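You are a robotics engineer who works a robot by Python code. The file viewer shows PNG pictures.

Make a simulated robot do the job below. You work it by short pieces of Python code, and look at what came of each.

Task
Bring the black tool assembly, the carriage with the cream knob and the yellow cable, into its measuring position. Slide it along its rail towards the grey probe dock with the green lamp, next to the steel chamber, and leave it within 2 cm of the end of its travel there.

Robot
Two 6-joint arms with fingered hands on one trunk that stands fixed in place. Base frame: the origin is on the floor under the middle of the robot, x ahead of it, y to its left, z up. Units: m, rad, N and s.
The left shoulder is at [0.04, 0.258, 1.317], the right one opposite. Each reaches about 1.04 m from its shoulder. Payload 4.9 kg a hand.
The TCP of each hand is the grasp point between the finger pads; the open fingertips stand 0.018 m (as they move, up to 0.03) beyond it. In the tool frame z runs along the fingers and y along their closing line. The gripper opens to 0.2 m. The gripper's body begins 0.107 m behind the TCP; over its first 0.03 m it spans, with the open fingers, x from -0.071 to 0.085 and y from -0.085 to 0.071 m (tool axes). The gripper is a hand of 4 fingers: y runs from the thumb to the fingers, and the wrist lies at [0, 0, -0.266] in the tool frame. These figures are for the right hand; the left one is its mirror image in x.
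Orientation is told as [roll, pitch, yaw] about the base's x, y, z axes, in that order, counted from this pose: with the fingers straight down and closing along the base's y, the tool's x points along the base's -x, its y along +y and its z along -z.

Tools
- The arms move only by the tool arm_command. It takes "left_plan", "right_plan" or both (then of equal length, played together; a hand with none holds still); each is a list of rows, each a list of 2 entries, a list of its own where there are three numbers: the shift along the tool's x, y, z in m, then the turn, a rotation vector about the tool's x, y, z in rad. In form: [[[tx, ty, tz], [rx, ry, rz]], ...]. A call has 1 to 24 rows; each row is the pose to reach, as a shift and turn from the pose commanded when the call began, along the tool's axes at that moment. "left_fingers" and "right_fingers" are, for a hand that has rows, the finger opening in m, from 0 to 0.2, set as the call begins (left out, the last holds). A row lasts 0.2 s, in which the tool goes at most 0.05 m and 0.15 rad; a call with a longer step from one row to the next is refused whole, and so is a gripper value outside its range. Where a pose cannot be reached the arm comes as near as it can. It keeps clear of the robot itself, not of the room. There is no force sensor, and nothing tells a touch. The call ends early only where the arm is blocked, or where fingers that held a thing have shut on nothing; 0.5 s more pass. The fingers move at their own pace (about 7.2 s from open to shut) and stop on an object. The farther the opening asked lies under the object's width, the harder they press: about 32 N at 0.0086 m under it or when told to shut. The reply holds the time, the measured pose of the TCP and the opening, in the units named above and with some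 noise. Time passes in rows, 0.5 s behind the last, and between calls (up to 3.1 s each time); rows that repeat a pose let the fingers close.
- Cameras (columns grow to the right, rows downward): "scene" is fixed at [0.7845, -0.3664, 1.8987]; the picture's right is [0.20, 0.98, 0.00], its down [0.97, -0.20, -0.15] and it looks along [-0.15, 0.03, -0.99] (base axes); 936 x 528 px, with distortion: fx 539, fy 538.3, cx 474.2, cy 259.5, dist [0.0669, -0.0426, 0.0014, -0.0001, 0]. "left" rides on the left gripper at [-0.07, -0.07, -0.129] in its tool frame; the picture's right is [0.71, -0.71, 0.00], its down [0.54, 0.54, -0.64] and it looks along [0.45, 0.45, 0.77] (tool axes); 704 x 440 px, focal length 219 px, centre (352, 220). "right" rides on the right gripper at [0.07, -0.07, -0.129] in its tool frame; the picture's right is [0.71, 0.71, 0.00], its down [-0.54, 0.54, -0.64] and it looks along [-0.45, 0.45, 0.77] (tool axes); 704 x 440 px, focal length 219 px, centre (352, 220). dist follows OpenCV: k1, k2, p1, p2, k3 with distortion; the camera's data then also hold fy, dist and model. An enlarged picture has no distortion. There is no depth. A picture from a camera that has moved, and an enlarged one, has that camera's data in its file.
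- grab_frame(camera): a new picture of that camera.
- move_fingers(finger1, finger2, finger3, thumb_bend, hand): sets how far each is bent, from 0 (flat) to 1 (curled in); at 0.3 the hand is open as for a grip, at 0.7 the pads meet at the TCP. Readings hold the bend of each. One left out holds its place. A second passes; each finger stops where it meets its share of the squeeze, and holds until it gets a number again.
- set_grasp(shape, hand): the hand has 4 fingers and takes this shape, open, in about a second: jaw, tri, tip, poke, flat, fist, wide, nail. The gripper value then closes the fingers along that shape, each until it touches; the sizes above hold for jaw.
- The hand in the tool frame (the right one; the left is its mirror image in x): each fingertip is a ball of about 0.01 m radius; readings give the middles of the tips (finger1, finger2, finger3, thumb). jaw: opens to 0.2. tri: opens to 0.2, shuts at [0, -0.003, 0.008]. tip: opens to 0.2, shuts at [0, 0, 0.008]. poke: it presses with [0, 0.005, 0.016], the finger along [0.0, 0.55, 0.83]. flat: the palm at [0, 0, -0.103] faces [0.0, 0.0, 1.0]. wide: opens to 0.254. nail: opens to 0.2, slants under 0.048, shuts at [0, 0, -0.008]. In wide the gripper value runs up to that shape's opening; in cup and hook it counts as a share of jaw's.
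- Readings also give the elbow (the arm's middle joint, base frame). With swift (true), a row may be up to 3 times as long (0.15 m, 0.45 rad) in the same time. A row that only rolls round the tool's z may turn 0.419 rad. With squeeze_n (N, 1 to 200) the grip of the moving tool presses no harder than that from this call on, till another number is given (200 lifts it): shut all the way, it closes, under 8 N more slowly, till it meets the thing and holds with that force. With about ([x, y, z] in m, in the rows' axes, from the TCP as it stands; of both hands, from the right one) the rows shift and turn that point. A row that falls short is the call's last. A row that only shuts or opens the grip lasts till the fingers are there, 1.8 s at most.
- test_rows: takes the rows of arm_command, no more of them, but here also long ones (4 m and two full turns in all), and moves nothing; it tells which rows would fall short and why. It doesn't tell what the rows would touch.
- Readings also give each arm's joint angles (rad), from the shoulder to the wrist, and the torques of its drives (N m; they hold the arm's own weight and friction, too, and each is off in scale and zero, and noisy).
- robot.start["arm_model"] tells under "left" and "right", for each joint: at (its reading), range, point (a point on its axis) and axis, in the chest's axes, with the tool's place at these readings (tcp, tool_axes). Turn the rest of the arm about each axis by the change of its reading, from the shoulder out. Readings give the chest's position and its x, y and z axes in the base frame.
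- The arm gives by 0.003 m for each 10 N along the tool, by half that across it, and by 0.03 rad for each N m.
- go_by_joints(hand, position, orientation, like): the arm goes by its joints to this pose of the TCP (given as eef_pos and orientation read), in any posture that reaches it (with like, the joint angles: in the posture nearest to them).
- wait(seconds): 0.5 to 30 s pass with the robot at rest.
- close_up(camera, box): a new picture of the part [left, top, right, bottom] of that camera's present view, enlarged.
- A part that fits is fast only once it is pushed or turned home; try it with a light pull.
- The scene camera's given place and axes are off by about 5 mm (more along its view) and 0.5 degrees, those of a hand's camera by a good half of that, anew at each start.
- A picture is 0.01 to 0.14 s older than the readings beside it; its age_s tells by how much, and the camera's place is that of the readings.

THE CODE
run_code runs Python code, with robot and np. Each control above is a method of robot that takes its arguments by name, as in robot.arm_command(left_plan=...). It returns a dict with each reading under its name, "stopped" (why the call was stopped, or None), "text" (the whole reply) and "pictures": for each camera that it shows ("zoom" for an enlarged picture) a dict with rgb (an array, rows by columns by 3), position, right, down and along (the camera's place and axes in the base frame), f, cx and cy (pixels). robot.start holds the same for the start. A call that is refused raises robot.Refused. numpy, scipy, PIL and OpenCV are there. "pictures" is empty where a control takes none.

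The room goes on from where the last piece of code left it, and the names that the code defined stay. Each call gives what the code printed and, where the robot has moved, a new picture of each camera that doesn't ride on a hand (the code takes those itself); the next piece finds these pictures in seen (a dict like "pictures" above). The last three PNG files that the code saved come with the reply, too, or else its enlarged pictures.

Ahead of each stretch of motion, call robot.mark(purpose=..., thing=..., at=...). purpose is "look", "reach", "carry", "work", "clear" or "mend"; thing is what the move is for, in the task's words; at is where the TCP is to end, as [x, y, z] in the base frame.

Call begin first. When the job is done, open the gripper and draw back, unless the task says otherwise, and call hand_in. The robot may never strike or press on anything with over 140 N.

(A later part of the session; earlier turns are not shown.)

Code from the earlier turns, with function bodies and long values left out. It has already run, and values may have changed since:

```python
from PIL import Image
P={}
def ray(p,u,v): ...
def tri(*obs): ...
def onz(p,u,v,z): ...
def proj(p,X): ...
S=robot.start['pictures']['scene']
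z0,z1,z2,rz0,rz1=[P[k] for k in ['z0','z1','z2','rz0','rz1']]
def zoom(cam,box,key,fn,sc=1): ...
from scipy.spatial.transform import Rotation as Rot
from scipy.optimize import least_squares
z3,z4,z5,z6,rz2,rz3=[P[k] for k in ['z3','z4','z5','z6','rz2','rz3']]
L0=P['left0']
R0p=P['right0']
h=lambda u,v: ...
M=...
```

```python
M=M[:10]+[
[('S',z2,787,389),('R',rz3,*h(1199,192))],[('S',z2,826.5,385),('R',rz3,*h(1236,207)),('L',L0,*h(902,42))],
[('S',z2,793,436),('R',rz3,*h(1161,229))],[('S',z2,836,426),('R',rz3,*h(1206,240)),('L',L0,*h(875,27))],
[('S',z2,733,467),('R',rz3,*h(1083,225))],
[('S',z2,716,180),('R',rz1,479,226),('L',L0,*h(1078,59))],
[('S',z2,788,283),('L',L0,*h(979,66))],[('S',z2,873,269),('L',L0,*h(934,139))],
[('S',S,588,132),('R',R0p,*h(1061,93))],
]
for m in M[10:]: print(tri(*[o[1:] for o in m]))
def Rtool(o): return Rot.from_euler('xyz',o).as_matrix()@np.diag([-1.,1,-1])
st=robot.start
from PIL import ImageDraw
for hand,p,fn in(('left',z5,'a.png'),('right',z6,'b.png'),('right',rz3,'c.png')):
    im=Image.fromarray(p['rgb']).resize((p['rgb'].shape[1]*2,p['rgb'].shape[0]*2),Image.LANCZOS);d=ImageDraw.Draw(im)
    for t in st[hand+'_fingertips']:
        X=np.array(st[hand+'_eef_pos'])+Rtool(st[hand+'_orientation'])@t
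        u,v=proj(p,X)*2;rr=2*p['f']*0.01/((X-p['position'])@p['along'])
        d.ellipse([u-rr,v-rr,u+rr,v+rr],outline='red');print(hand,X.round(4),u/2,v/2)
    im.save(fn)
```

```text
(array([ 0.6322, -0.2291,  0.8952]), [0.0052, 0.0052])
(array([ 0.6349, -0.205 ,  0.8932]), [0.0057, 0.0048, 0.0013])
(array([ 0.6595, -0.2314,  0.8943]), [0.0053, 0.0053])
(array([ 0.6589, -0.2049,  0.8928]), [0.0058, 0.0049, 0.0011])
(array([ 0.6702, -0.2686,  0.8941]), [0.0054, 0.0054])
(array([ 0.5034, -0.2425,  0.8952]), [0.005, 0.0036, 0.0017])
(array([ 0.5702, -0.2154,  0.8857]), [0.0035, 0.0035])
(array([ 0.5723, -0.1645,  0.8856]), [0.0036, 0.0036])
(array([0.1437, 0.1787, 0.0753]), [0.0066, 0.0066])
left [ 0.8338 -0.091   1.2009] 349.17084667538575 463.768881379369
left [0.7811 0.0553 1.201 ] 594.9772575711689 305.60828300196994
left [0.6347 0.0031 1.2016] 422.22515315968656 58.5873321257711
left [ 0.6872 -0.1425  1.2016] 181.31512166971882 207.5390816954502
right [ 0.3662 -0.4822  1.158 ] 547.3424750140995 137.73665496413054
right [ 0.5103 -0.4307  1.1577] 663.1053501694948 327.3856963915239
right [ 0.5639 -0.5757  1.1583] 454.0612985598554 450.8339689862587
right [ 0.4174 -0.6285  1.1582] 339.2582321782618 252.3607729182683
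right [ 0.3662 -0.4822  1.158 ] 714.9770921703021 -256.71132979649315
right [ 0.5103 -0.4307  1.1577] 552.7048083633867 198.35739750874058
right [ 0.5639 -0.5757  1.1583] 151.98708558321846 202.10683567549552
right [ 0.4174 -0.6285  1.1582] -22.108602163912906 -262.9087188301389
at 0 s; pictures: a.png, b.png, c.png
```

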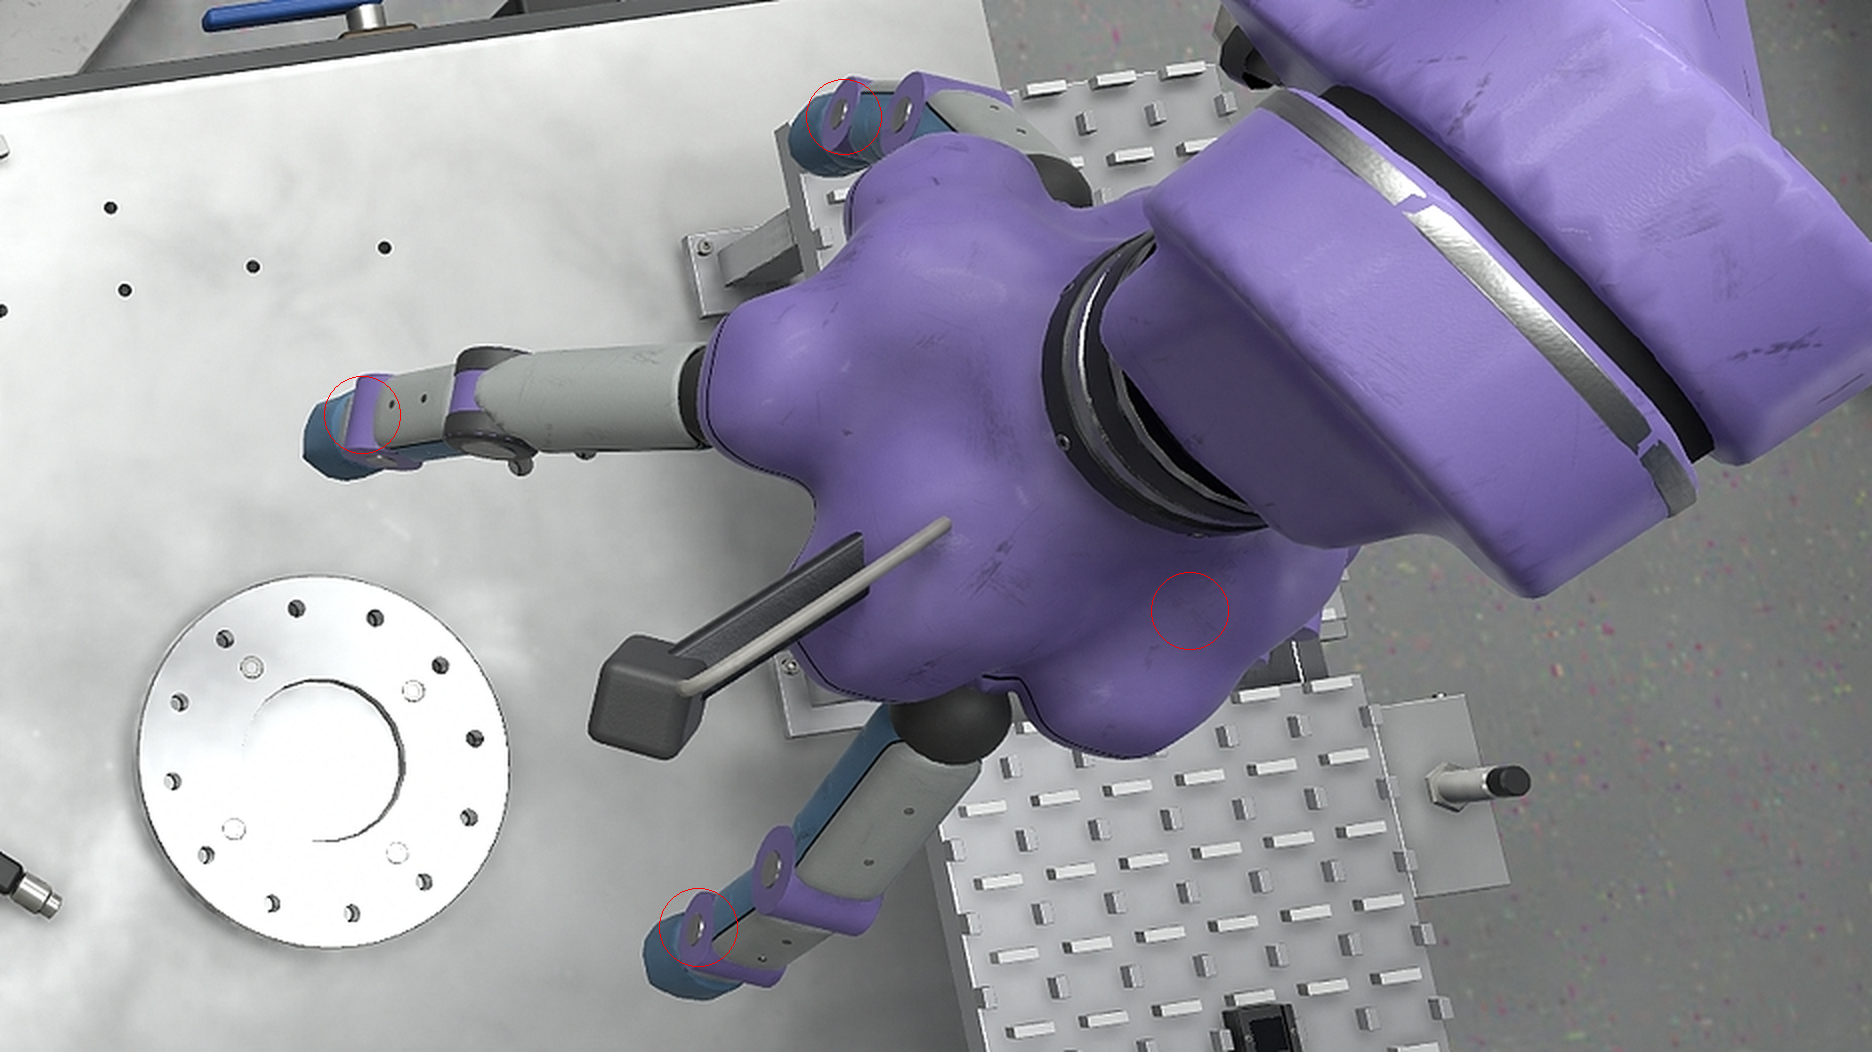

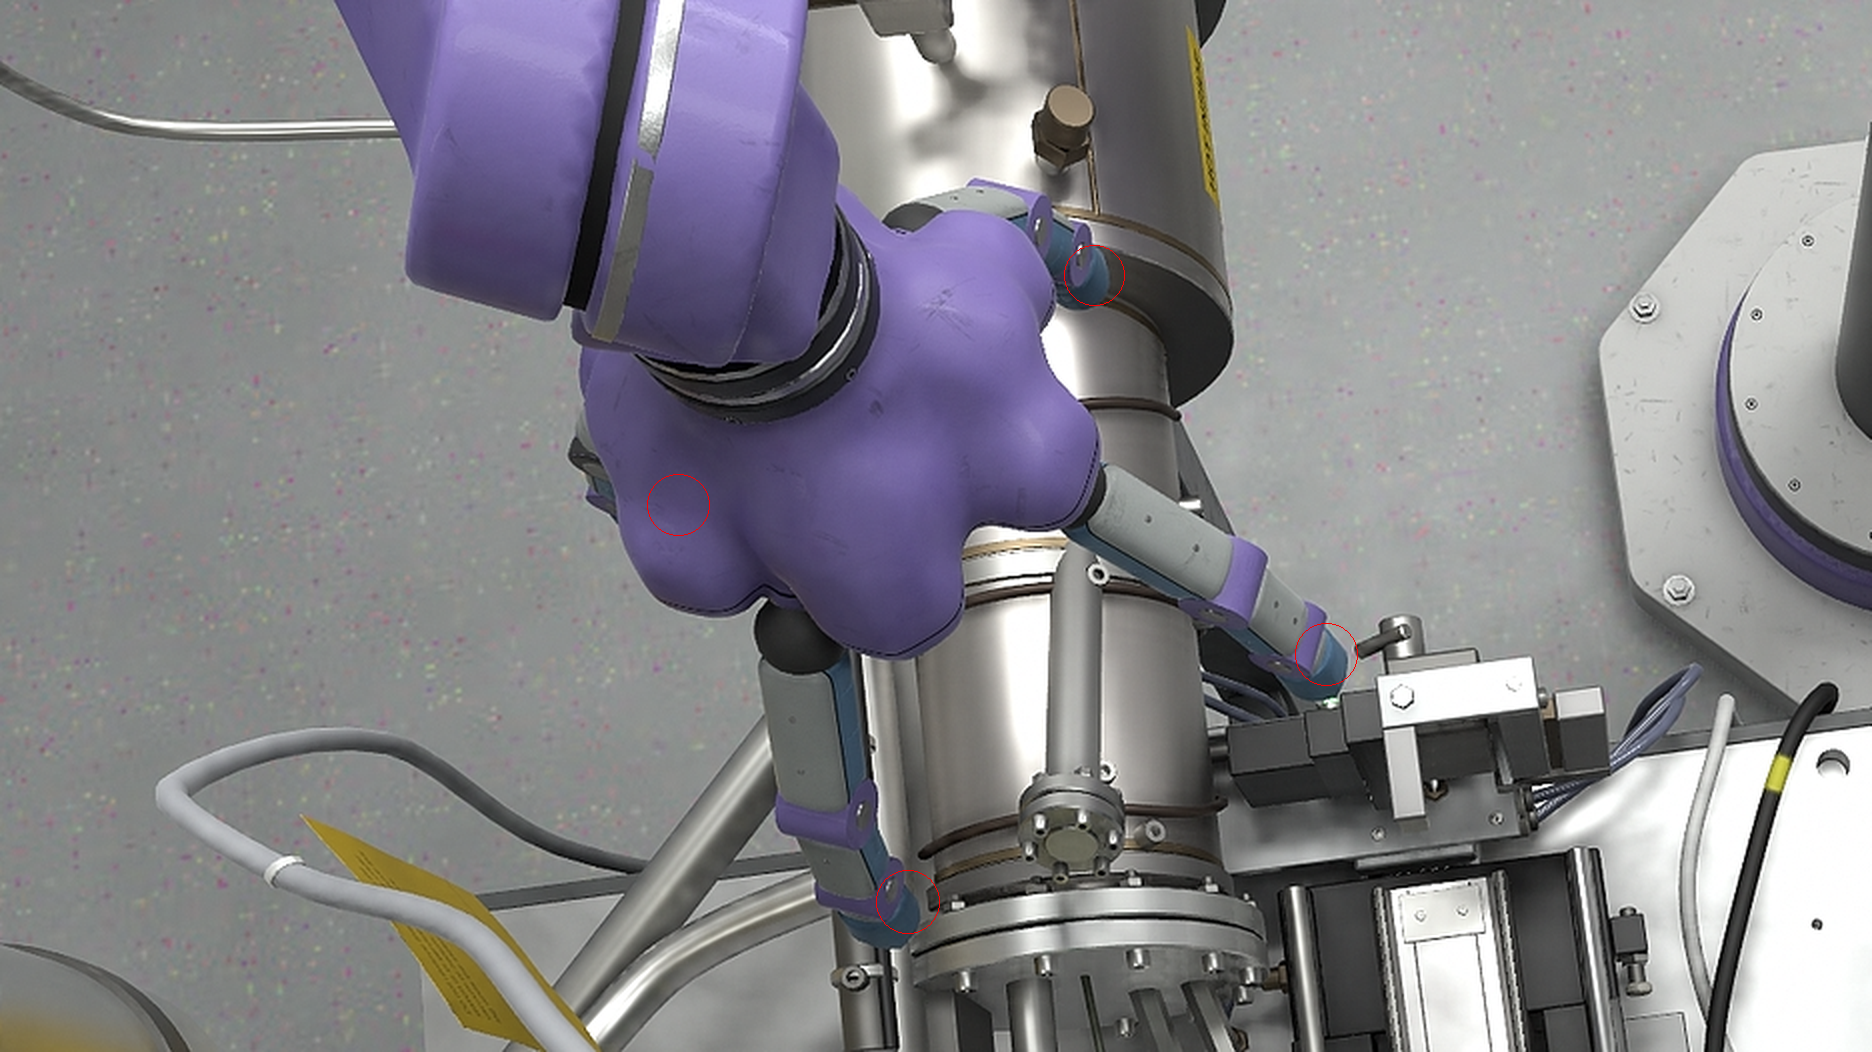

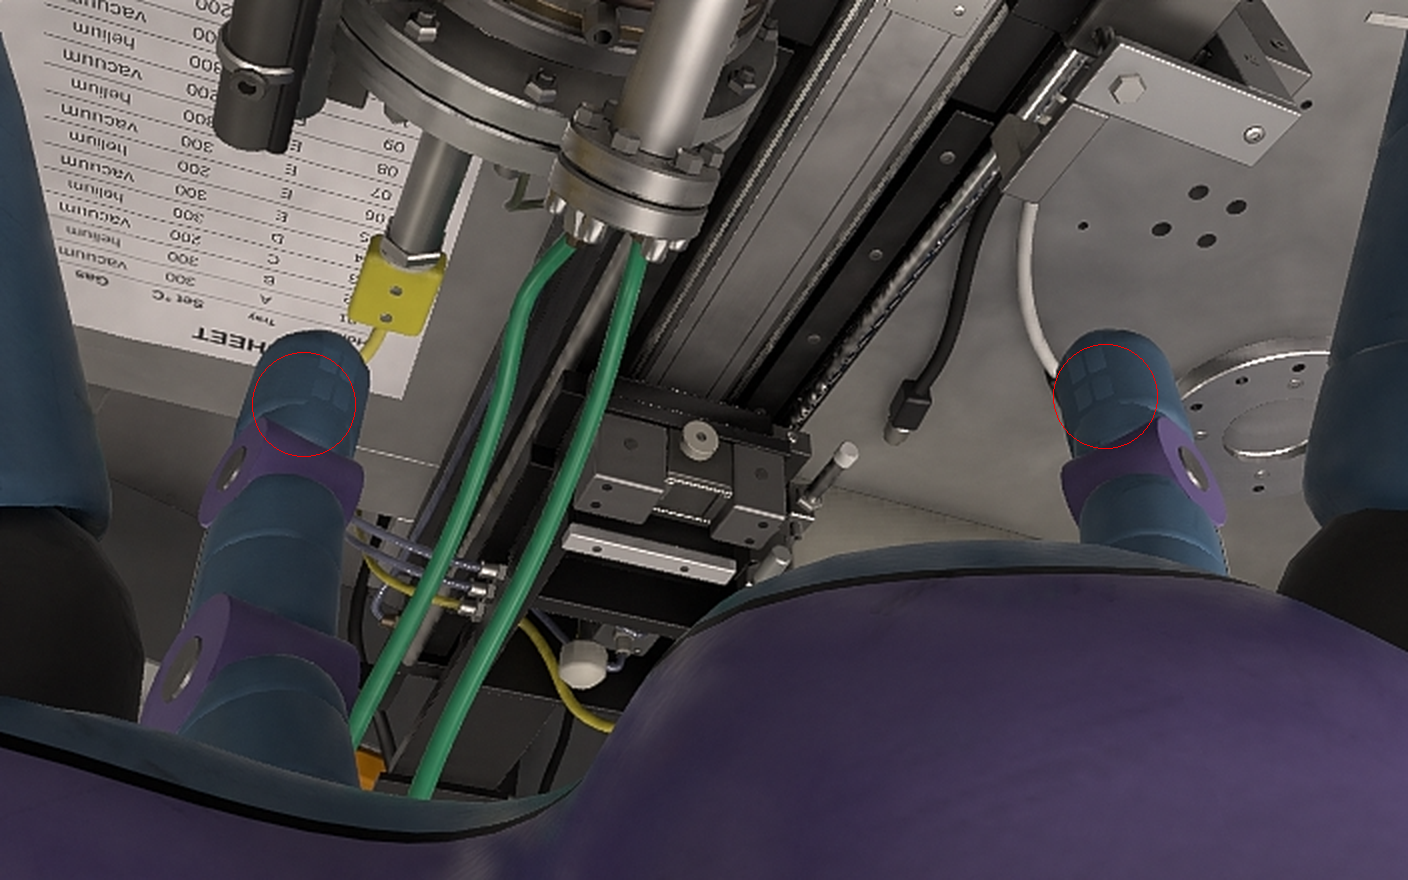

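```python
def corr(p,c):
    q=dict(p);R=Rot.from_rotvec(c[3:6]).as_matrix()
    q['position']=p['position']+c[:3]
    for k in('right','down','along'):q[k]=R@p[k]
    return q
K_=[('S',z5,171,219,[0.6872,-0.1425,1.2016]),('S',z5,342,477,[0.8338,-0.091,1.2009]),('S',z5,414,68,[0.6347,0.0031,1.2016]),
('S',z6,540,140,[0.3662,-0.4822,1.158]),('S',z6,657,333,[0.5103,-0.4307,1.1577]),('S',z6,443,457,[0.5639,-0.5757,1.1583]),
('R',rz3,557,194,[0.5103,-0.4307,1.1577]),('R',rz3,155,195,[0.5639,-0.5757,1.1583])]
Ms=M[:-1]
X0=np.array([tri(*[o[1:] for o in m])[0] for m in Ms])
def res(x):
    C={'S':x[:6],'R':x[6:12],'L':x[12:18]};X=x[18:].reshape(-1,3);r=[]
    r+=list(x[:6]/[.004,.004,.007,.007,.007,.007]);r+=list(x[6:12]/([.002]*3+[.004]*3));r+=list(x[12:18]/([.002]*3+[.004]*3))
    for m,Xi in zip(Ms,X):
        for c,p,u,v in m:
            sg={'S':.0006,'R':.0012,'L':.003}[c]
            r+=list((proj(corr(p,C[c]),Xi)-[u,v])/p['f']/sg)
    for c,p,u,v,Xi in K_:
        r+=list((proj(corr(p,C[c]),Xi)-[u,v])/p['f']/{'S':.002,'R':.006}[c])
    return np.array(r)
sol=least_squares(res,np.r_[np.zeros(18),X0.ravel()]);print(sol.cost,sol.x[:18].reshape(3,6).round(4));print(sol.x[18:].reshape(-1,3).round(4))
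cS,cR=sol.x[:6],sol.x[6:12]
s_=lambda p:corr(p,cS);r_=lambda p:corr(p,cR)
print('knob top',tri((s_(z1),403,208),(r_(rz2),*h(555,685))))
print('cross L top front',tri((s_(z1),250,66),(r_(rz2),*h(456,516))))
print('cross L top back',tri((s_(z1),253,110),(r_(rz2),*h(440,541))))
print('rear wall inner L',tri((s_(z1),297,452),(r_(rz2),*h(322,722))))
print('damper tip',tri((s_(z4),651,57),(r_(rz2),*h(1168,178))))
print('probe tip',tri((s_(z4),592,184),(r_(rz2),*h(1012,418))))
print('front disc',tri((s_(z4),413,129),(r_(rz2),*h(828,146))))
print('dock arm end',tri((s_(z3),390,191),(r_(rz3),*h(1022,199))))
print('port',tri((s_(z2),149,238),(r_(rz1),93,355)))
print('yellow plug',tri((s_(S),328,292),(r_(rz3),*h(395,293))))
for z in(.92,.95,.98):print('stop',onz(s_(z3),699,428,z),'side',onz(s_(z4),716,355,z),'dock',onz(s_(z3),630,128,z))
# hoses
def curve_tri(ps,cs,pr,cr):
    cr=np.array(cr,float);t=np.linspace(0,len(cr)-1,300);C=np.c_[np.interp(t,range(len(cr)),cr[:,0]),np.interp(t,range(len(cr)),cr[:,1])]
    for u,v in cs:
        T=[tri((ps,u,v),(pr,*h(*c))) for c in C];i=np.argmin([t[1][0] for t in T]);print((u,v),T[i],i)
print('hose A');curve_tri(s_(S),[(378,275),(382,295),(379,318),(368,341),(350,360),(320,382)],r_(rz3),[(636,245),(620,340),(590,430),(550,520),(500,620),(455,710),(422,795)])
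print('hose B');curve_tri(s_(S),[(364,282),(362,300),(362,325),(355,348),(335,368),(300,386)],r_(rz3),[(570,245),(525,300),(508,380),(480,470),(440,565),(395,655),(355,740)])
```

```text
5.595106098474372 [[-0.0033  0.0023 -0.0034  0.006   0.0009  0.0033]
 [ 0.0011 -0.0009  0.0016 -0.0004 -0.0009 -0.0016]
 [-0.0009  0.0001 -0.0004  0.0004  0.0009  0.0004]]
[[ 0.8006 -0.4618  1.0352]
 [ 0.803  -0.4218  1.0354]
 [ 0.7701 -0.467   1.0252]
 [ 0.7841 -0.4679  1.0251]
 [ 0.7744 -0.3958  1.0254]
 [ 0.7883 -0.3968  1.0253]
 [ 0.4958 -0.408   1.069 ]
 [ 0.4985 -0.3679  1.0674]
 [ 0.5479 -0.4235  0.9546]
 [ 0.5488 -0.4059  0.9537]
 [ 0.6317 -0.2257  0.8966]
 [ 0.6341 -0.203   0.8962]
 [ 0.6589 -0.2282  0.896 ]
 [ 0.6581 -0.2029  0.8958]
 [ 0.6694 -0.2654  0.8959]
 [ 0.5033 -0.2402  0.8972]
 [ 0.5709 -0.2117  0.8959]
 [ 0.5725 -0.1615  0.8951]]
knob top (array([ 0.8989, -0.4407,  1.0399]), [0.0001, 0.0001])
cross L top front (array([ 0.8576, -0.4735,  1.0298]), [0.0, 0.0])
cross L top back (array([ 0.8685, -0.4744,  1.0298]), [0.0003, 0.0003])
rear wall inner L (array([ 0.9536, -0.4796,  1.0297]), [0.0004, 0.0004])
damper tip (array([ 0.7518, -0.3624,  0.9942]), [0.0001, 0.0001])
probe tip (array([ 0.7826, -0.3844,  1.0325]), [0.0002, 0.0002])
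front disc (array([ 0.7581, -0.4301,  0.999 ]), [0.0, 0.0])
dock arm end (array([ 0.5394, -0.4132,  1.067 ]), [0.0003, 0.0003])
port (array([ 0.5377, -0.5236,  1.111 ]), [0.0012, 0.0012])
yellow plug (array([ 0.6593, -0.5688,  1.0452]), [0.0, 0.0])
stop [ 0.5897 -0.3425  0.92  ] side [ 0.8389 -0.3607  0.92  ] dock [ 0.4916 -0.3448  0.92  ]
stop [ 0.5956 -0.3431  0.95  ] side [ 0.8371 -0.3608  0.95  ] dock [ 0.5005 -0.3454  0.95  ]
stop [ 0.6014 -0.3438  0.98  ] side [ 0.8353 -0.3609  0.98  ] dock [ 0.5094 -0.346   0.98  ]
hose A
(378, 275) (array([ 0.6436, -0.4933,  1.0123]), [0.0009, 0.0009]) 0
(382, 295) (array([ 0.6792, -0.4893,  1.0294]), [0.0, 0.0]) 54
(379, 318) (array([ 0.717 , -0.4948,  1.0637]), [0.0, 0.0]) 130
(368, 341) (array([ 0.7497, -0.5087,  1.1089]), [0.0, 0.0]) 213
(350, 360) (array([ 0.7705, -0.5238,  1.1516]), [0.0048, 0.0048]) 299
(320, 382) (array([ 0.786 , -0.5438,  1.1539]), [0.0273, 0.0273]) 299
hose B
(364, 282) (array([ 0.6505, -0.5164,  1.0143]), [0.0, 0.0]) 1
(362, 300) (array([ 0.679 , -0.5242,  1.0158]), [0.0001, 0.0001]) 47
(362, 325) (array([ 0.7214, -0.5241,  1.052 ]), [0.0, 0.0]) 137
(355, 348) (array([ 0.755 , -0.5321,  1.0913]), [0.0001, 0.0001]) 214
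(335, 368) (array([ 0.7768, -0.5484,  1.1358]), [0.0053, 0.0053]) 299
(300, 386) (array([ 0.7864, -0.5711,  1.1413]), [0.0298, 0.0298]) 299
at 0 s; pictures: none, as the robot has not moved
```

```python
Rt=Rtool(st['right_orientation']);pt=np.array(st['right_eef_pos'])
def tl(X):return (Rt.T@(X[0]-pt)).round(4),X[1]
print('f3 PIP',tl(tri((s_(z6),*h(861,813)),(r_(rz3),*h(181,668)))))
print('f3 DIP',tl(tri((s_(z6),*h(889,888)),(r_(rz3),*h(231,468)))))
print('f1 PIP',tl(tri((s_(z6),*h(1040,227)),(r_(R0p),*h(1052,262)))))
print('f1 DIP',tl(tri((s_(z6),*h(1081,255)),(r_(R0p),*h(1009,161)))))
def onplane(p,u,v,ax,val):
    o,d=ray(p,u,v);o=Rt.T@(o-pt);d=Rt.T@d;return (o+d*(val-o[ax])/d[ax]).round(4)
print(onplane(r_(rz3),*h(181,668),1,-0.012),onplane(r_(rz3),*h(231,468),1,-0.011),onplane(r_(R0p),*h(1052,262),1,-0.012),onplane(r_(R0p),*h(1009,161),1,-0.011),onplane(r_(R0p),*h(1030,680),1,0),onplane(s_(z6),*h(797,630),1,0))
p=robot.close_up(camera='right',box=[268,282,385,355])['pictures']['zoom'];P['rz4']=p
u,v=proj(r_(p),[0.899,-0.4407,1.037]);print(u,v)
x0,y0=int(u-60),int(v-60)
im=Image.fromarray(p['rgb']).crop((x0,y0,x0+120,y0+120)).resize((960,960),Image.BICUBIC);d=ImageDraw.Draw(im)
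for z,c in((1.042,'red'),(1.028,'blue')):
    d.line([tuple((proj(r_(p),[0.8987+.0118*np.cos(a),-0.4405+.0118*np.sin(a),z])+.5-[x0,y0])*8) for a in np.linspace(0,6.29,40)],fill=c)
im.save('a.png')
# arm model
AM=st['arm_model']['right'];chest=np.array([0,0,1.3167])
def fk(q):
    R=np.eye(3);t=np.zeros(3);pts=[]
    for i in range(7):
        a=np.array(AM['axis'][i]);p=np.array(AM['point'][i]);pts.append(R@p+t+chest)
        if np.linalg.norm(a)<.5: continue
        Ri=Rot.from_rotvec(a/np.linalg.norm(a)*(q[i]-AM['at'][i])).as_matrix()
        t=R@(p-Ri@p)+t;R=R@Ri
    return R@np.array(AM['tcp'])+t+chest,R@np.array(AM['tool_axes']).T,np.array(pts)
lo,hi=np.array(AM['range']).T;idx=[0,1,3,4,5,6]
def ik(p,R,q0):
    def f(x):
        q=np.zeros(7);q[idx]=x;a,b,_=fk(q);return np.r_[a-p,0.3*Rot.from_matrix(b@R.T).as_rotvec()]
    s=least_squares(f,np.clip(np.array(q0)[idx],lo[idx]+1e-6,hi[idx]-1e-6),bounds=(lo[idx],hi[idx]));q=np.zeros(7);q[idx]=s.x;return q,np.linalg.norm(s.fun)
railyaw=-0.066
def Rg(yaw,lean,side):
    return Rot.from_euler('z',railyaw).as_matrix()@Rot.from_euler('x',-side).as_matrix()@Rot.from_euler('y',-lean).as_matrix()@Rtool([0,0,yaw])
from scipy.spatial.transform import Slerp
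Kc=np.array([0.899,-0.4407,1.034])
for yaw in(0,-np.pi/4,-np.pi/2,np.pi/2):
  for lean in (24,26):
    R=Rg(yaw,np.radians(lean),np.radians(8));pg=Kc-R[:,2]*0.008
    sl=Slerp([0,1],Rot.from_matrix([Rt,R]));q=np.array(AM['at'])
    for t in np.linspace(0,1,15): q,e=ik(pt+(pg-pt)*t,sl(t).as_matrix(),q)
    print(round(yaw,2),lean,R[:,2].round(2),q.round(2),round(e,4),fk(q)[2][3].round(2))
    for t in np.linspace(0,1,8): q,e=ik(pg+t*np.array([-0.25,0.0165,0]),R,q)
    print('   end',q.round(2),round(e,4),fk(q)[2][3].round(2))
```

```text
f3 PIP (array([-0.0945, -0.0024, -0.0506]), [0.0091, 0.0091])
f3 DIP (array([-0.1078, -0.0024, -0.0104]), [0.0082, 0.0082])
f1 PIP (array([ 0.1014,  0.0019, -0.0393]), [0.0019, 0.0019])
f1 DIP (array([ 1.158e-01, -1.000e-04,  4.200e-03]), [0.0015, 0.0015])
[-0.0933 -0.012  -0.0554] [-0.1067 -0.011  -0.0157] [ 0.0941 -0.012  -0.0562] [ 0.1076 -0.011  -0.0161] [ 0.058  0.    -0.108] [-0.0576  0.     -0.1118]
352.5431770248438 219.49234264147566
0 24 [ 0.4  -0.15 -0.9 ] [-0.88  2.57  0.    1.34  0.02  0.33  0.81] 0.1644 [ 0.3  -0.46  1.49]
   end [-0.58  2.57  0.    1.9  -1.47  0.45  2.27] 0.0259 [ 0.24 -0.46  1.56]
0 26 [ 0.43 -0.15 -0.89] [-0.88  2.57  0.    1.35  0.07  0.3   0.76] 0.1597 [ 0.3  -0.46  1.49]
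   end [-0.58  2.57  0.    1.92 -1.59  0.43  2.39] 0.0219 [ 0.24 -0.46  1.56]
-0.79 24 [ 0.4  -0.15 -0.9 ] [-0.88  2.57  0.    1.34  0.02  0.33  1.59] 0.1644 [ 0.3  -0.46  1.49]
   end [-0.58  2.57  0.    1.88 -1.42  0.45  3.  ] 0.0262 [ 0.24 -0.46  1.56]
-0.79 26 [ 0.43 -0.15 -0.89] [-0.88  2.57  0.    1.35  0.07  0.3   1.55] 0.1597 [ 0.3  -0.46  1.49]
   end [-0.58  2.57  0.    1.88 -1.42  0.44  3.  ] 0.0245 [ 0.24 -0.46  1.56]
-1.57 24 [ 0.4  -0.15 -0.9 ] [-0.88  2.57  0.    1.34  0.01  0.33  2.38] 0.1644 [ 0.3  -0.46  1.49]
   end [-0.66  2.57  0.    1.68 -0.74  0.54  3.  ] 0.0687 [ 0.26 -0.46  1.54]
-1.57 26 [ 0.43 -0.15 -0.89] [-0.88  2.57  0.    1.35  0.07  0.3   2.33] 0.1596 [ 0.3  -0.46  1.49]
   end [-0.66  2.57  0.    1.68 -0.73  0.51  3.  ] 0.0716 [ 0.26 -0.46  1.54]
1.57 24 [ 0.4  -0.15 -0.9 ] [-0.88  2.57  0.    1.34  0.02  0.33 -0.76] 0.1644 [ 0.3  -0.46  1.49]
   end [-0.58  2.57  0.    1.9  -1.47  0.45  0.7 ] 0.0259 [ 0.24 -0.46  1.56]
1.57 26 [ 0.43 -0.15 -0.89] [-0.88  2.57  0.    1.35  0.07  0.3  -0.81] 0.1596 [ 0.3  -0.46  1.49]
   end [-0.58  2.57  0.    1.92 -1.59  0.43  0.82] 0.0219 [ 0.24 -0.46  1.56]
at 0 s; pictures: a.png
```

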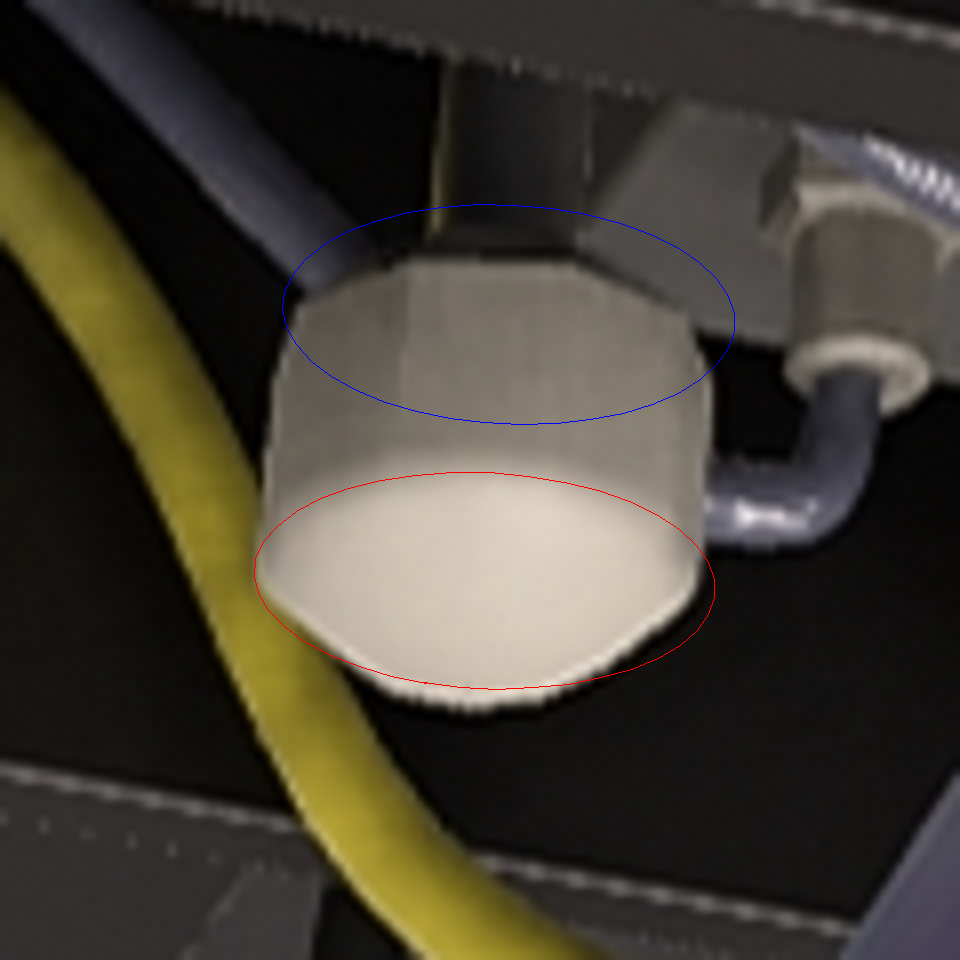

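```python
zoom('scene',[230,0,530,190],'z7','a.png');z7=P['z7']
zoom('right',[270,0,500,144],'rz5','b.png',2);rz5=P['rz5']
zoom('scene',[640,0,936,280],'z8','c.png')
def rows(p0,R0,poses):
    return [[list(map(float,R0.T@(p-p0))),list(map(float,Rot.from_matrix(R0.T@R).as_rotvec()))] for p,R in poses]
def Rg2(yaw,lean,az):
    return Rot.from_euler('z',-np.radians(az)).as_matrix()@Rot.from_euler('y',-np.radians(lean)).as_matrix()@Rtool([0,0,np.radians(yaw)])
Kc=np.array([0.899,-0.4407,1.037])
for yaw in(0,90,180,-90):
  for lean,az in ((25,15),(26,25),(28,35)):
    R=Rg2(yaw,lean,az);pg=Kc-R[:,2]*0.008
    for q0 in([1.4,.2,0,.3,-1.5,1.5,0],[1.4,.2,0,.3,2,1.5,0],[1.4,.2,0,.3,0,-1.5,0],[1.4,.2,0,.3,-2.5,-1.5,0]):
        q,e=ik(pg,R,q0)
        if e<2e-3:
            q2=q
            for t in np.linspace(0,1,6): q2,e2=ik(pg+t*np.array([-0.25,0.0165,0]),R,q2)
            print(yaw,lean,az,q.round(2),round(e,4),'| end',q2.round(2),round(e2,4),fk(q2)[2][3].round(3))
R=Rg2(0,28,35);pg=Kc-R[:,2]*0.008
print(robot.test_rows(right_plan=rows(pt,Rt,[(pg+[-.03,0,.06],R),(pg,R)]))['text'])
```

```text
0 25 15 [1.27 0.21 0.   0.5  2.7  1.59 1.17] 0.0 | end [0.49 0.48 0.   1.85 2.6  2.43 0.97] 0.0 [ 0.224 -0.431  1.04 ]
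0 25 15 [ 1.27  0.21  0.    0.5   0.5  -1.59 -1.02] 0.0 | end [ 0.49  0.48  0.    1.85  1.33 -2.43 -0.3 ] 0.0 [ 0.224 -0.43   1.04 ]
0 25 15 [ 1.27  0.21  0.    0.5   0.5  -1.59 -1.02] 0.0 | end [ 0.49  0.48  0.    1.85  1.33 -2.43 -0.3 ] 0.0 [ 0.224 -0.43   1.04 ]
0 26 25 [1.26 0.18 0.   0.51 2.6  1.6  1.38] 0.0 | end [0.5  0.41 0.   1.86 2.39 2.5  1.03] 0.0 [ 0.232 -0.406  1.031]
0 26 25 [ 1.26  0.18  0.    0.51  0.41 -1.6  -0.82] 0.0 | end [ 0.5   0.41  0.    1.86  1.22 -2.5  -0.14] 0.0 [ 0.232 -0.406  1.031]
0 26 25 [ 1.26  0.18  0.    0.51  0.41 -1.6  -0.82] 0.0 | end [ 0.5   0.41  0.    1.86  1.22 -2.5  -0.14] 0.0 [ 0.232 -0.406  1.031]
0 28 35 [1.25 0.15 0.   0.51 2.49 1.59 1.58] 0.0 | end [0.5  0.32 0.   1.86 2.18 2.54 1.1 ] 0.0 [ 0.239 -0.377  1.022]
0 28 35 [ 1.25  0.15  0.    0.51  0.29 -1.59 -0.62] 0.0 | end [ 0.5   0.32  0.    1.86  1.07 -2.54 -0.01] 0.0 [ 0.239 -0.377  1.022]
0 28 35 [ 1.25  0.15  0.    0.51  0.29 -1.59 -0.62] 0.0 | end [ 0.5   0.32  0.    1.86  1.07 -2.54 -0.01] 0.0 [ 0.239 -0.377  1.022]
90 25 15 [ 1.27  0.21  0.    0.5   2.7   1.59 -0.4 ] 0.0 | end [ 0.49  0.48  0.    1.85  2.6   2.43 -0.6 ] 0.0 [ 0.224 -0.431  1.04 ]
90 25 15 [ 1.27  0.21  0.    0.5   0.5  -1.59 -2.59] 0.0 | end [ 0.49  0.48  0.    1.85  1.33 -2.43 -1.87] 0.0 [ 0.224 -0.43   1.04 ]
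90 26 25 [ 1.26  0.18  0.    0.51  2.6   1.6  -0.2 ] 0.0 | end [ 0.5   0.41  0.    1.86  2.39  2.5  -0.54] 0.0 [ 0.232 -0.406  1.031]
90 26 25 [ 1.26  0.18  0.    0.51  0.41 -1.6  -2.39] 0.0 | end [ 0.5   0.41  0.    1.86  1.22 -2.5  -1.71] 0.0 [ 0.232 -0.406  1.031]
90 28 35 [1.25 0.15 0.   0.51 2.49 1.59 0.01] 0.0 | end [ 0.5   0.32  0.    1.86  2.18  2.54 -0.47] 0.0 [ 0.239 -0.377  1.022]
90 28 35 [ 1.25  0.15  0.    0.51  0.29 -1.59 -2.19] 0.0 | end [ 0.5   0.32  0.    1.86  1.07 -2.54 -1.58] 0.0 [ 0.239 -0.377  1.022]
90 28 35 [ 1.25  0.15  0.    0.51  0.29 -1.59 -2.19] 0.0 | end [ 0.5   0.32  0.    1.86  1.07 -2.54 -1.58] 0.0 [ 0.239 -0.377  1.022]
180 25 15 [ 1.27  0.21  0.    0.5   2.7   1.59 -1.97] 0.0 | end [ 0.49  0.48  0.    1.85  2.6   2.43 -2.17] 0.0 [ 0.224 -0.431  1.04 ]
180 26 25 [ 1.26  0.18  0.    0.51  2.6   1.6  -1.77] 0.0 | end [ 0.5   0.41  0.    1.86  2.39  2.5  -2.11] 0.0 [ 0.232 -0.406  1.031]
180 28 35 [ 1.25  0.15  0.    0.51  2.49  1.59 -1.56] 0.0 | end [ 0.5   0.32  0.    1.86  2.18  2.54 -2.04] 0.0 [ 0.239 -0.377  1.022]
-90 25 15 [1.27 0.21 0.   0.5  2.7  1.59 2.74] 0.0 | end [0.49 0.48 0.   1.85 2.6  2.43 2.54] 0.0 [ 0.224 -0.431  1.04 ]
-90 25 15 [ 1.27  0.21  0.    0.5   0.5  -1.59  0.55] 0.0 | end [ 0.49  0.48  0.    1.85  1.33 -2.43  1.27] 0.0 [ 0.224 -0.431  1.04 ]
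-90 25 15 [ 1.27  0.21  0.    0.5   0.5  -1.59  0.55] 0.0 | end [ 0.49  0.48  0.    1.85  1.33 -2.43  1.27] 0.0 [ 0.224 -0.431  1.04 ]
-90 26 25 [ 1.26  0.18  0.    0.51  0.41 -1.6   0.75] 0.0 | end [ 0.5   0.41  0.    1.86  1.22 -2.5   1.43] 0.0 [ 0.232 -0.406  1.031]
-90 26 25 [ 1.26  0.18  0.    0.51  0.41 -1.6   0.75] 0.0 | end [ 0.5   0.41  0.    1.86  1.22 -2.5   1.43] 0.0 [ 0.232 -0.406  1.031]
-90 28 35 [ 1.25  0.15  0.    0.51  0.29 -1.59  0.96] 0.0 | end [ 0.5   0.32  0.    1.86  1.07 -2.54  1.56] 0.0 [ 0.239 -0.377  1.022]
right hand would fall short: row 1, 2 (row 1: joint 2 at its end (1 is at the shoulder); short by 0.261 m and 0.314 rad; another posture of the arm reaches the last pose)
right fingertips at the last pose, as now bent (base frame): [[0.82, -0.385, 0.987], [0.962, -0.351, 1.039], [0.978, -0.496, 1.089], [0.836, -0.531, 1.038]]
at 0 s; pictures: scene, a.png, b.png, c.png
```

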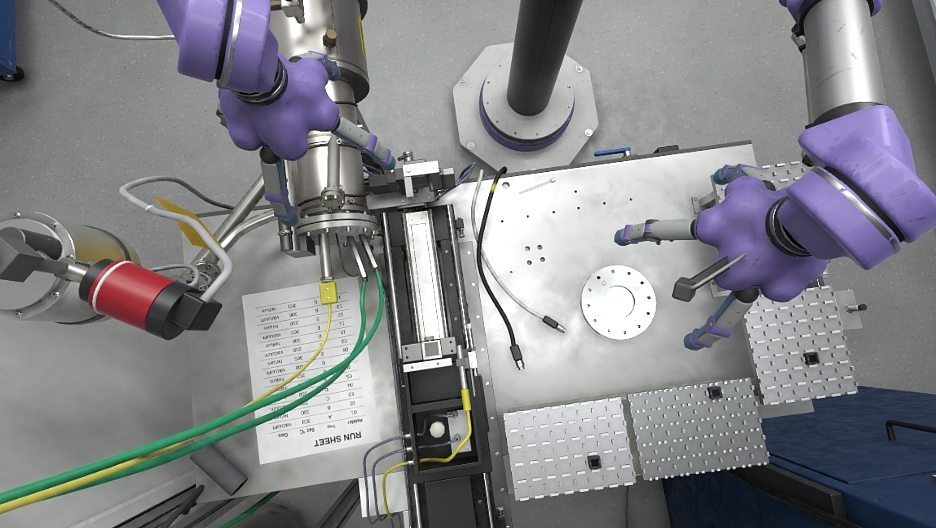

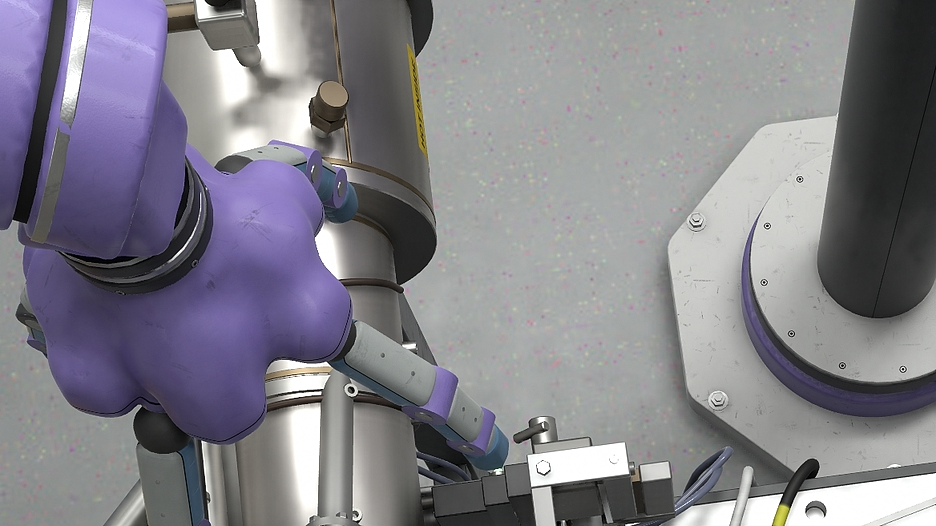

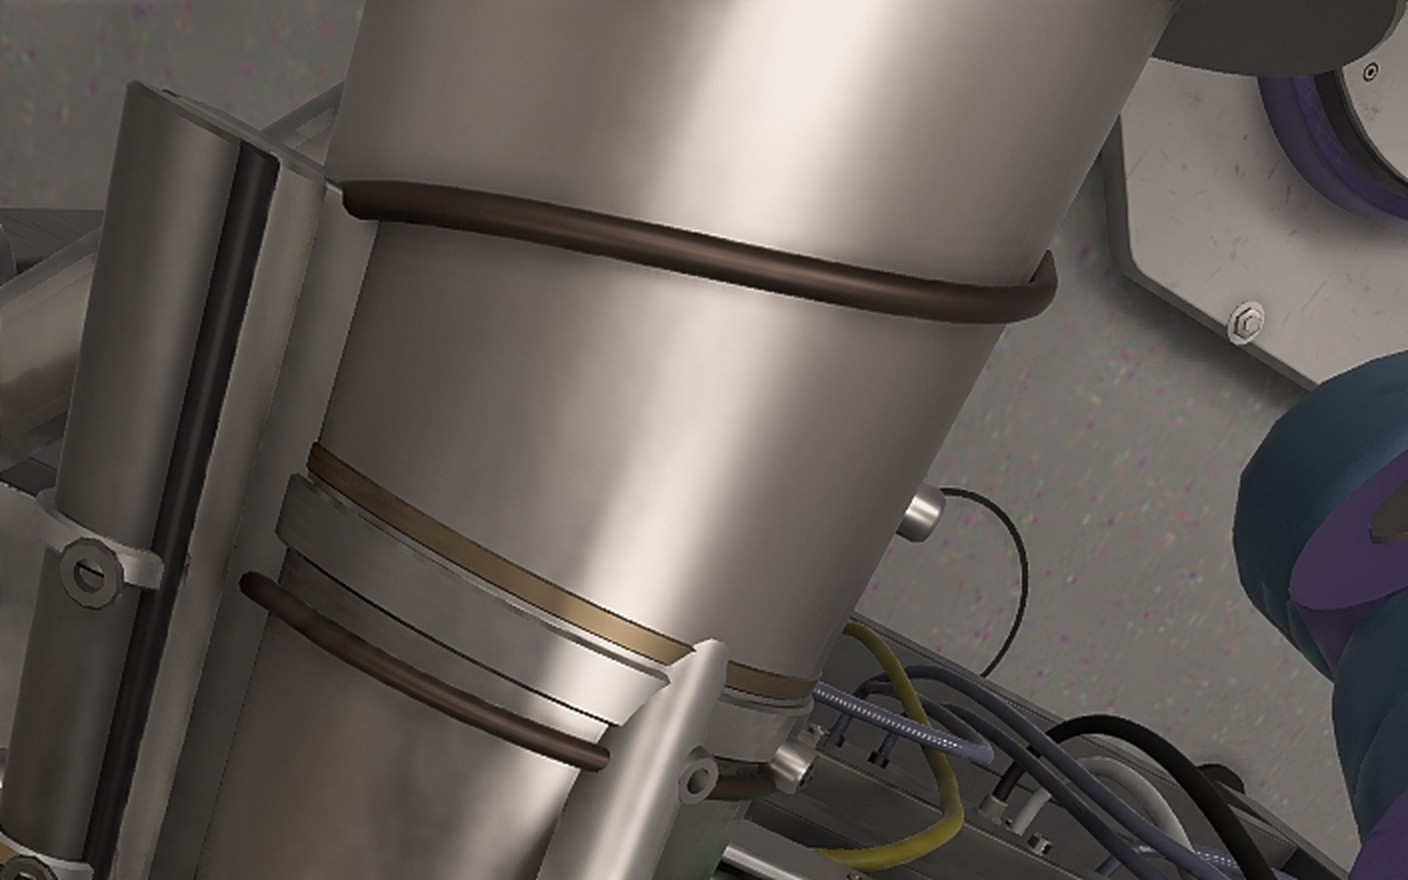

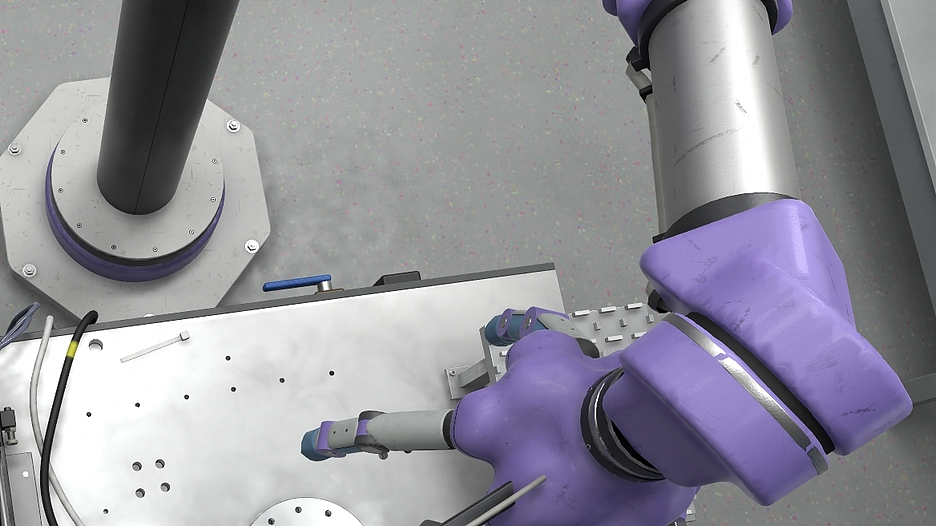

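```python
zoom('scene',[0,340,330,526],'z9','a.png');z9=P['z9']
zoom('scene',[0,160,330,346],'z10','b.png');z10=P['z10']
zoom('scene',[200,260,500,430],'z11','c.png');z11=P['z11']
def runs(p,u):
    c=p['rgb'][:,u].astype(float);g=(c[:,1]-c[:,0]>25)&(c[:,1]>c[:,2])
    e=np.flatnonzero(np.diff(np.r_[0,g,0]));return [(a,b-a) for a,b in e.reshape(-1,2).tolist()]
for u in range(5,936,60):print(u,runs(z9,u))
print(z9['f'],z11['f'])
for v in range(60,330,30):
    c=z11['rgb'][v].astype(float);g=(c[:,1]-c[:,0]>25)&(c[:,1]>c[:,2]);e=np.flatnonzero(np.diff(np.r_[0,g,0]));print(v,[(a,b-a) for a,b in e.reshape(-1,2).tolist()])
# chamber cylinder
def dline(p,u,v,y0,z0):
    o,d=ray(p,u,v);a=np.array([1,-0.066,0]);n=np.cross(d,a);n/=np.linalg.norm(n);return abs((np.array([0.4,y0,z0])-o)@n)
E=[(r_(rz5),*h(348,90)),(r_(rz5),*h(1100,160)),(r_(rz5),*h(940,440)),(s_(z7),395,265),(s_(z7),404,350)]
s=least_squares(lambda x:[dline(*e,x[0],x[1])-x[2] for e in E],[-.53,1.02,.055]);print(s.x,s.fun)
cy,cz,cr=s.x
print('big r',dline(s_(z7),436,235,cy,cz),dline(s_(z7),420,100,cy,cz),dline(s_(z7),433,10,cy,cz),onz(s_(z7),436,235,cz),onz(s_(z7),433,10,cz))
```

```text
5 [(428, 32)]
65 [(408, 32)]
125 [(388, 32), (446, 2)]
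185 [(369, 31), (425, 6)]
245 [(349, 30), (403, 11)]
305 [(329, 30), (381, 17)]
365 [(309, 28), (359, 21)]
425 [(289, 29), (335, 26)]
485 [(269, 27), (314, 26)]
545 [(248, 27), (291, 24)]
605 [(225, 26), (265, 24)]
665 [(200, 24), (243, 22), (497, 17)]
725 [(175, 23), (221, 21), (463, 10)]
785 [(151, 21), (196, 21)]
845 [(125, 21), (164, 20)]
905 [(96, 19), (125, 19)]
1540.4 1675.5
60 [(545, 15)]
90 [(497, 14), (551, 15)]
120 [(494, 14), (554, 14)]
150 [(495, 14), (552, 14)]
180 [(499, 14), (544, 16)]
210 [(496, 15), (531, 17)]
240 [(490, 15), (512, 19)]
270 [(477, 33)]
300 [(459, 24)]
[-0.53740655  1.01289291  0.05448309] [-3.44496179e-07  6.52499590e-04 -6.59023640e-04  8.97935118e-05
 -8.29249565e-05]
big r 0.08185619781197453 0.08146862298361597 0.09621196814841845 [ 0.3155 -0.4491  1.0129] [ 0.1647 -0.4248  1.0129]
at 0 s; pictures: a.png, b.png, c.png
```

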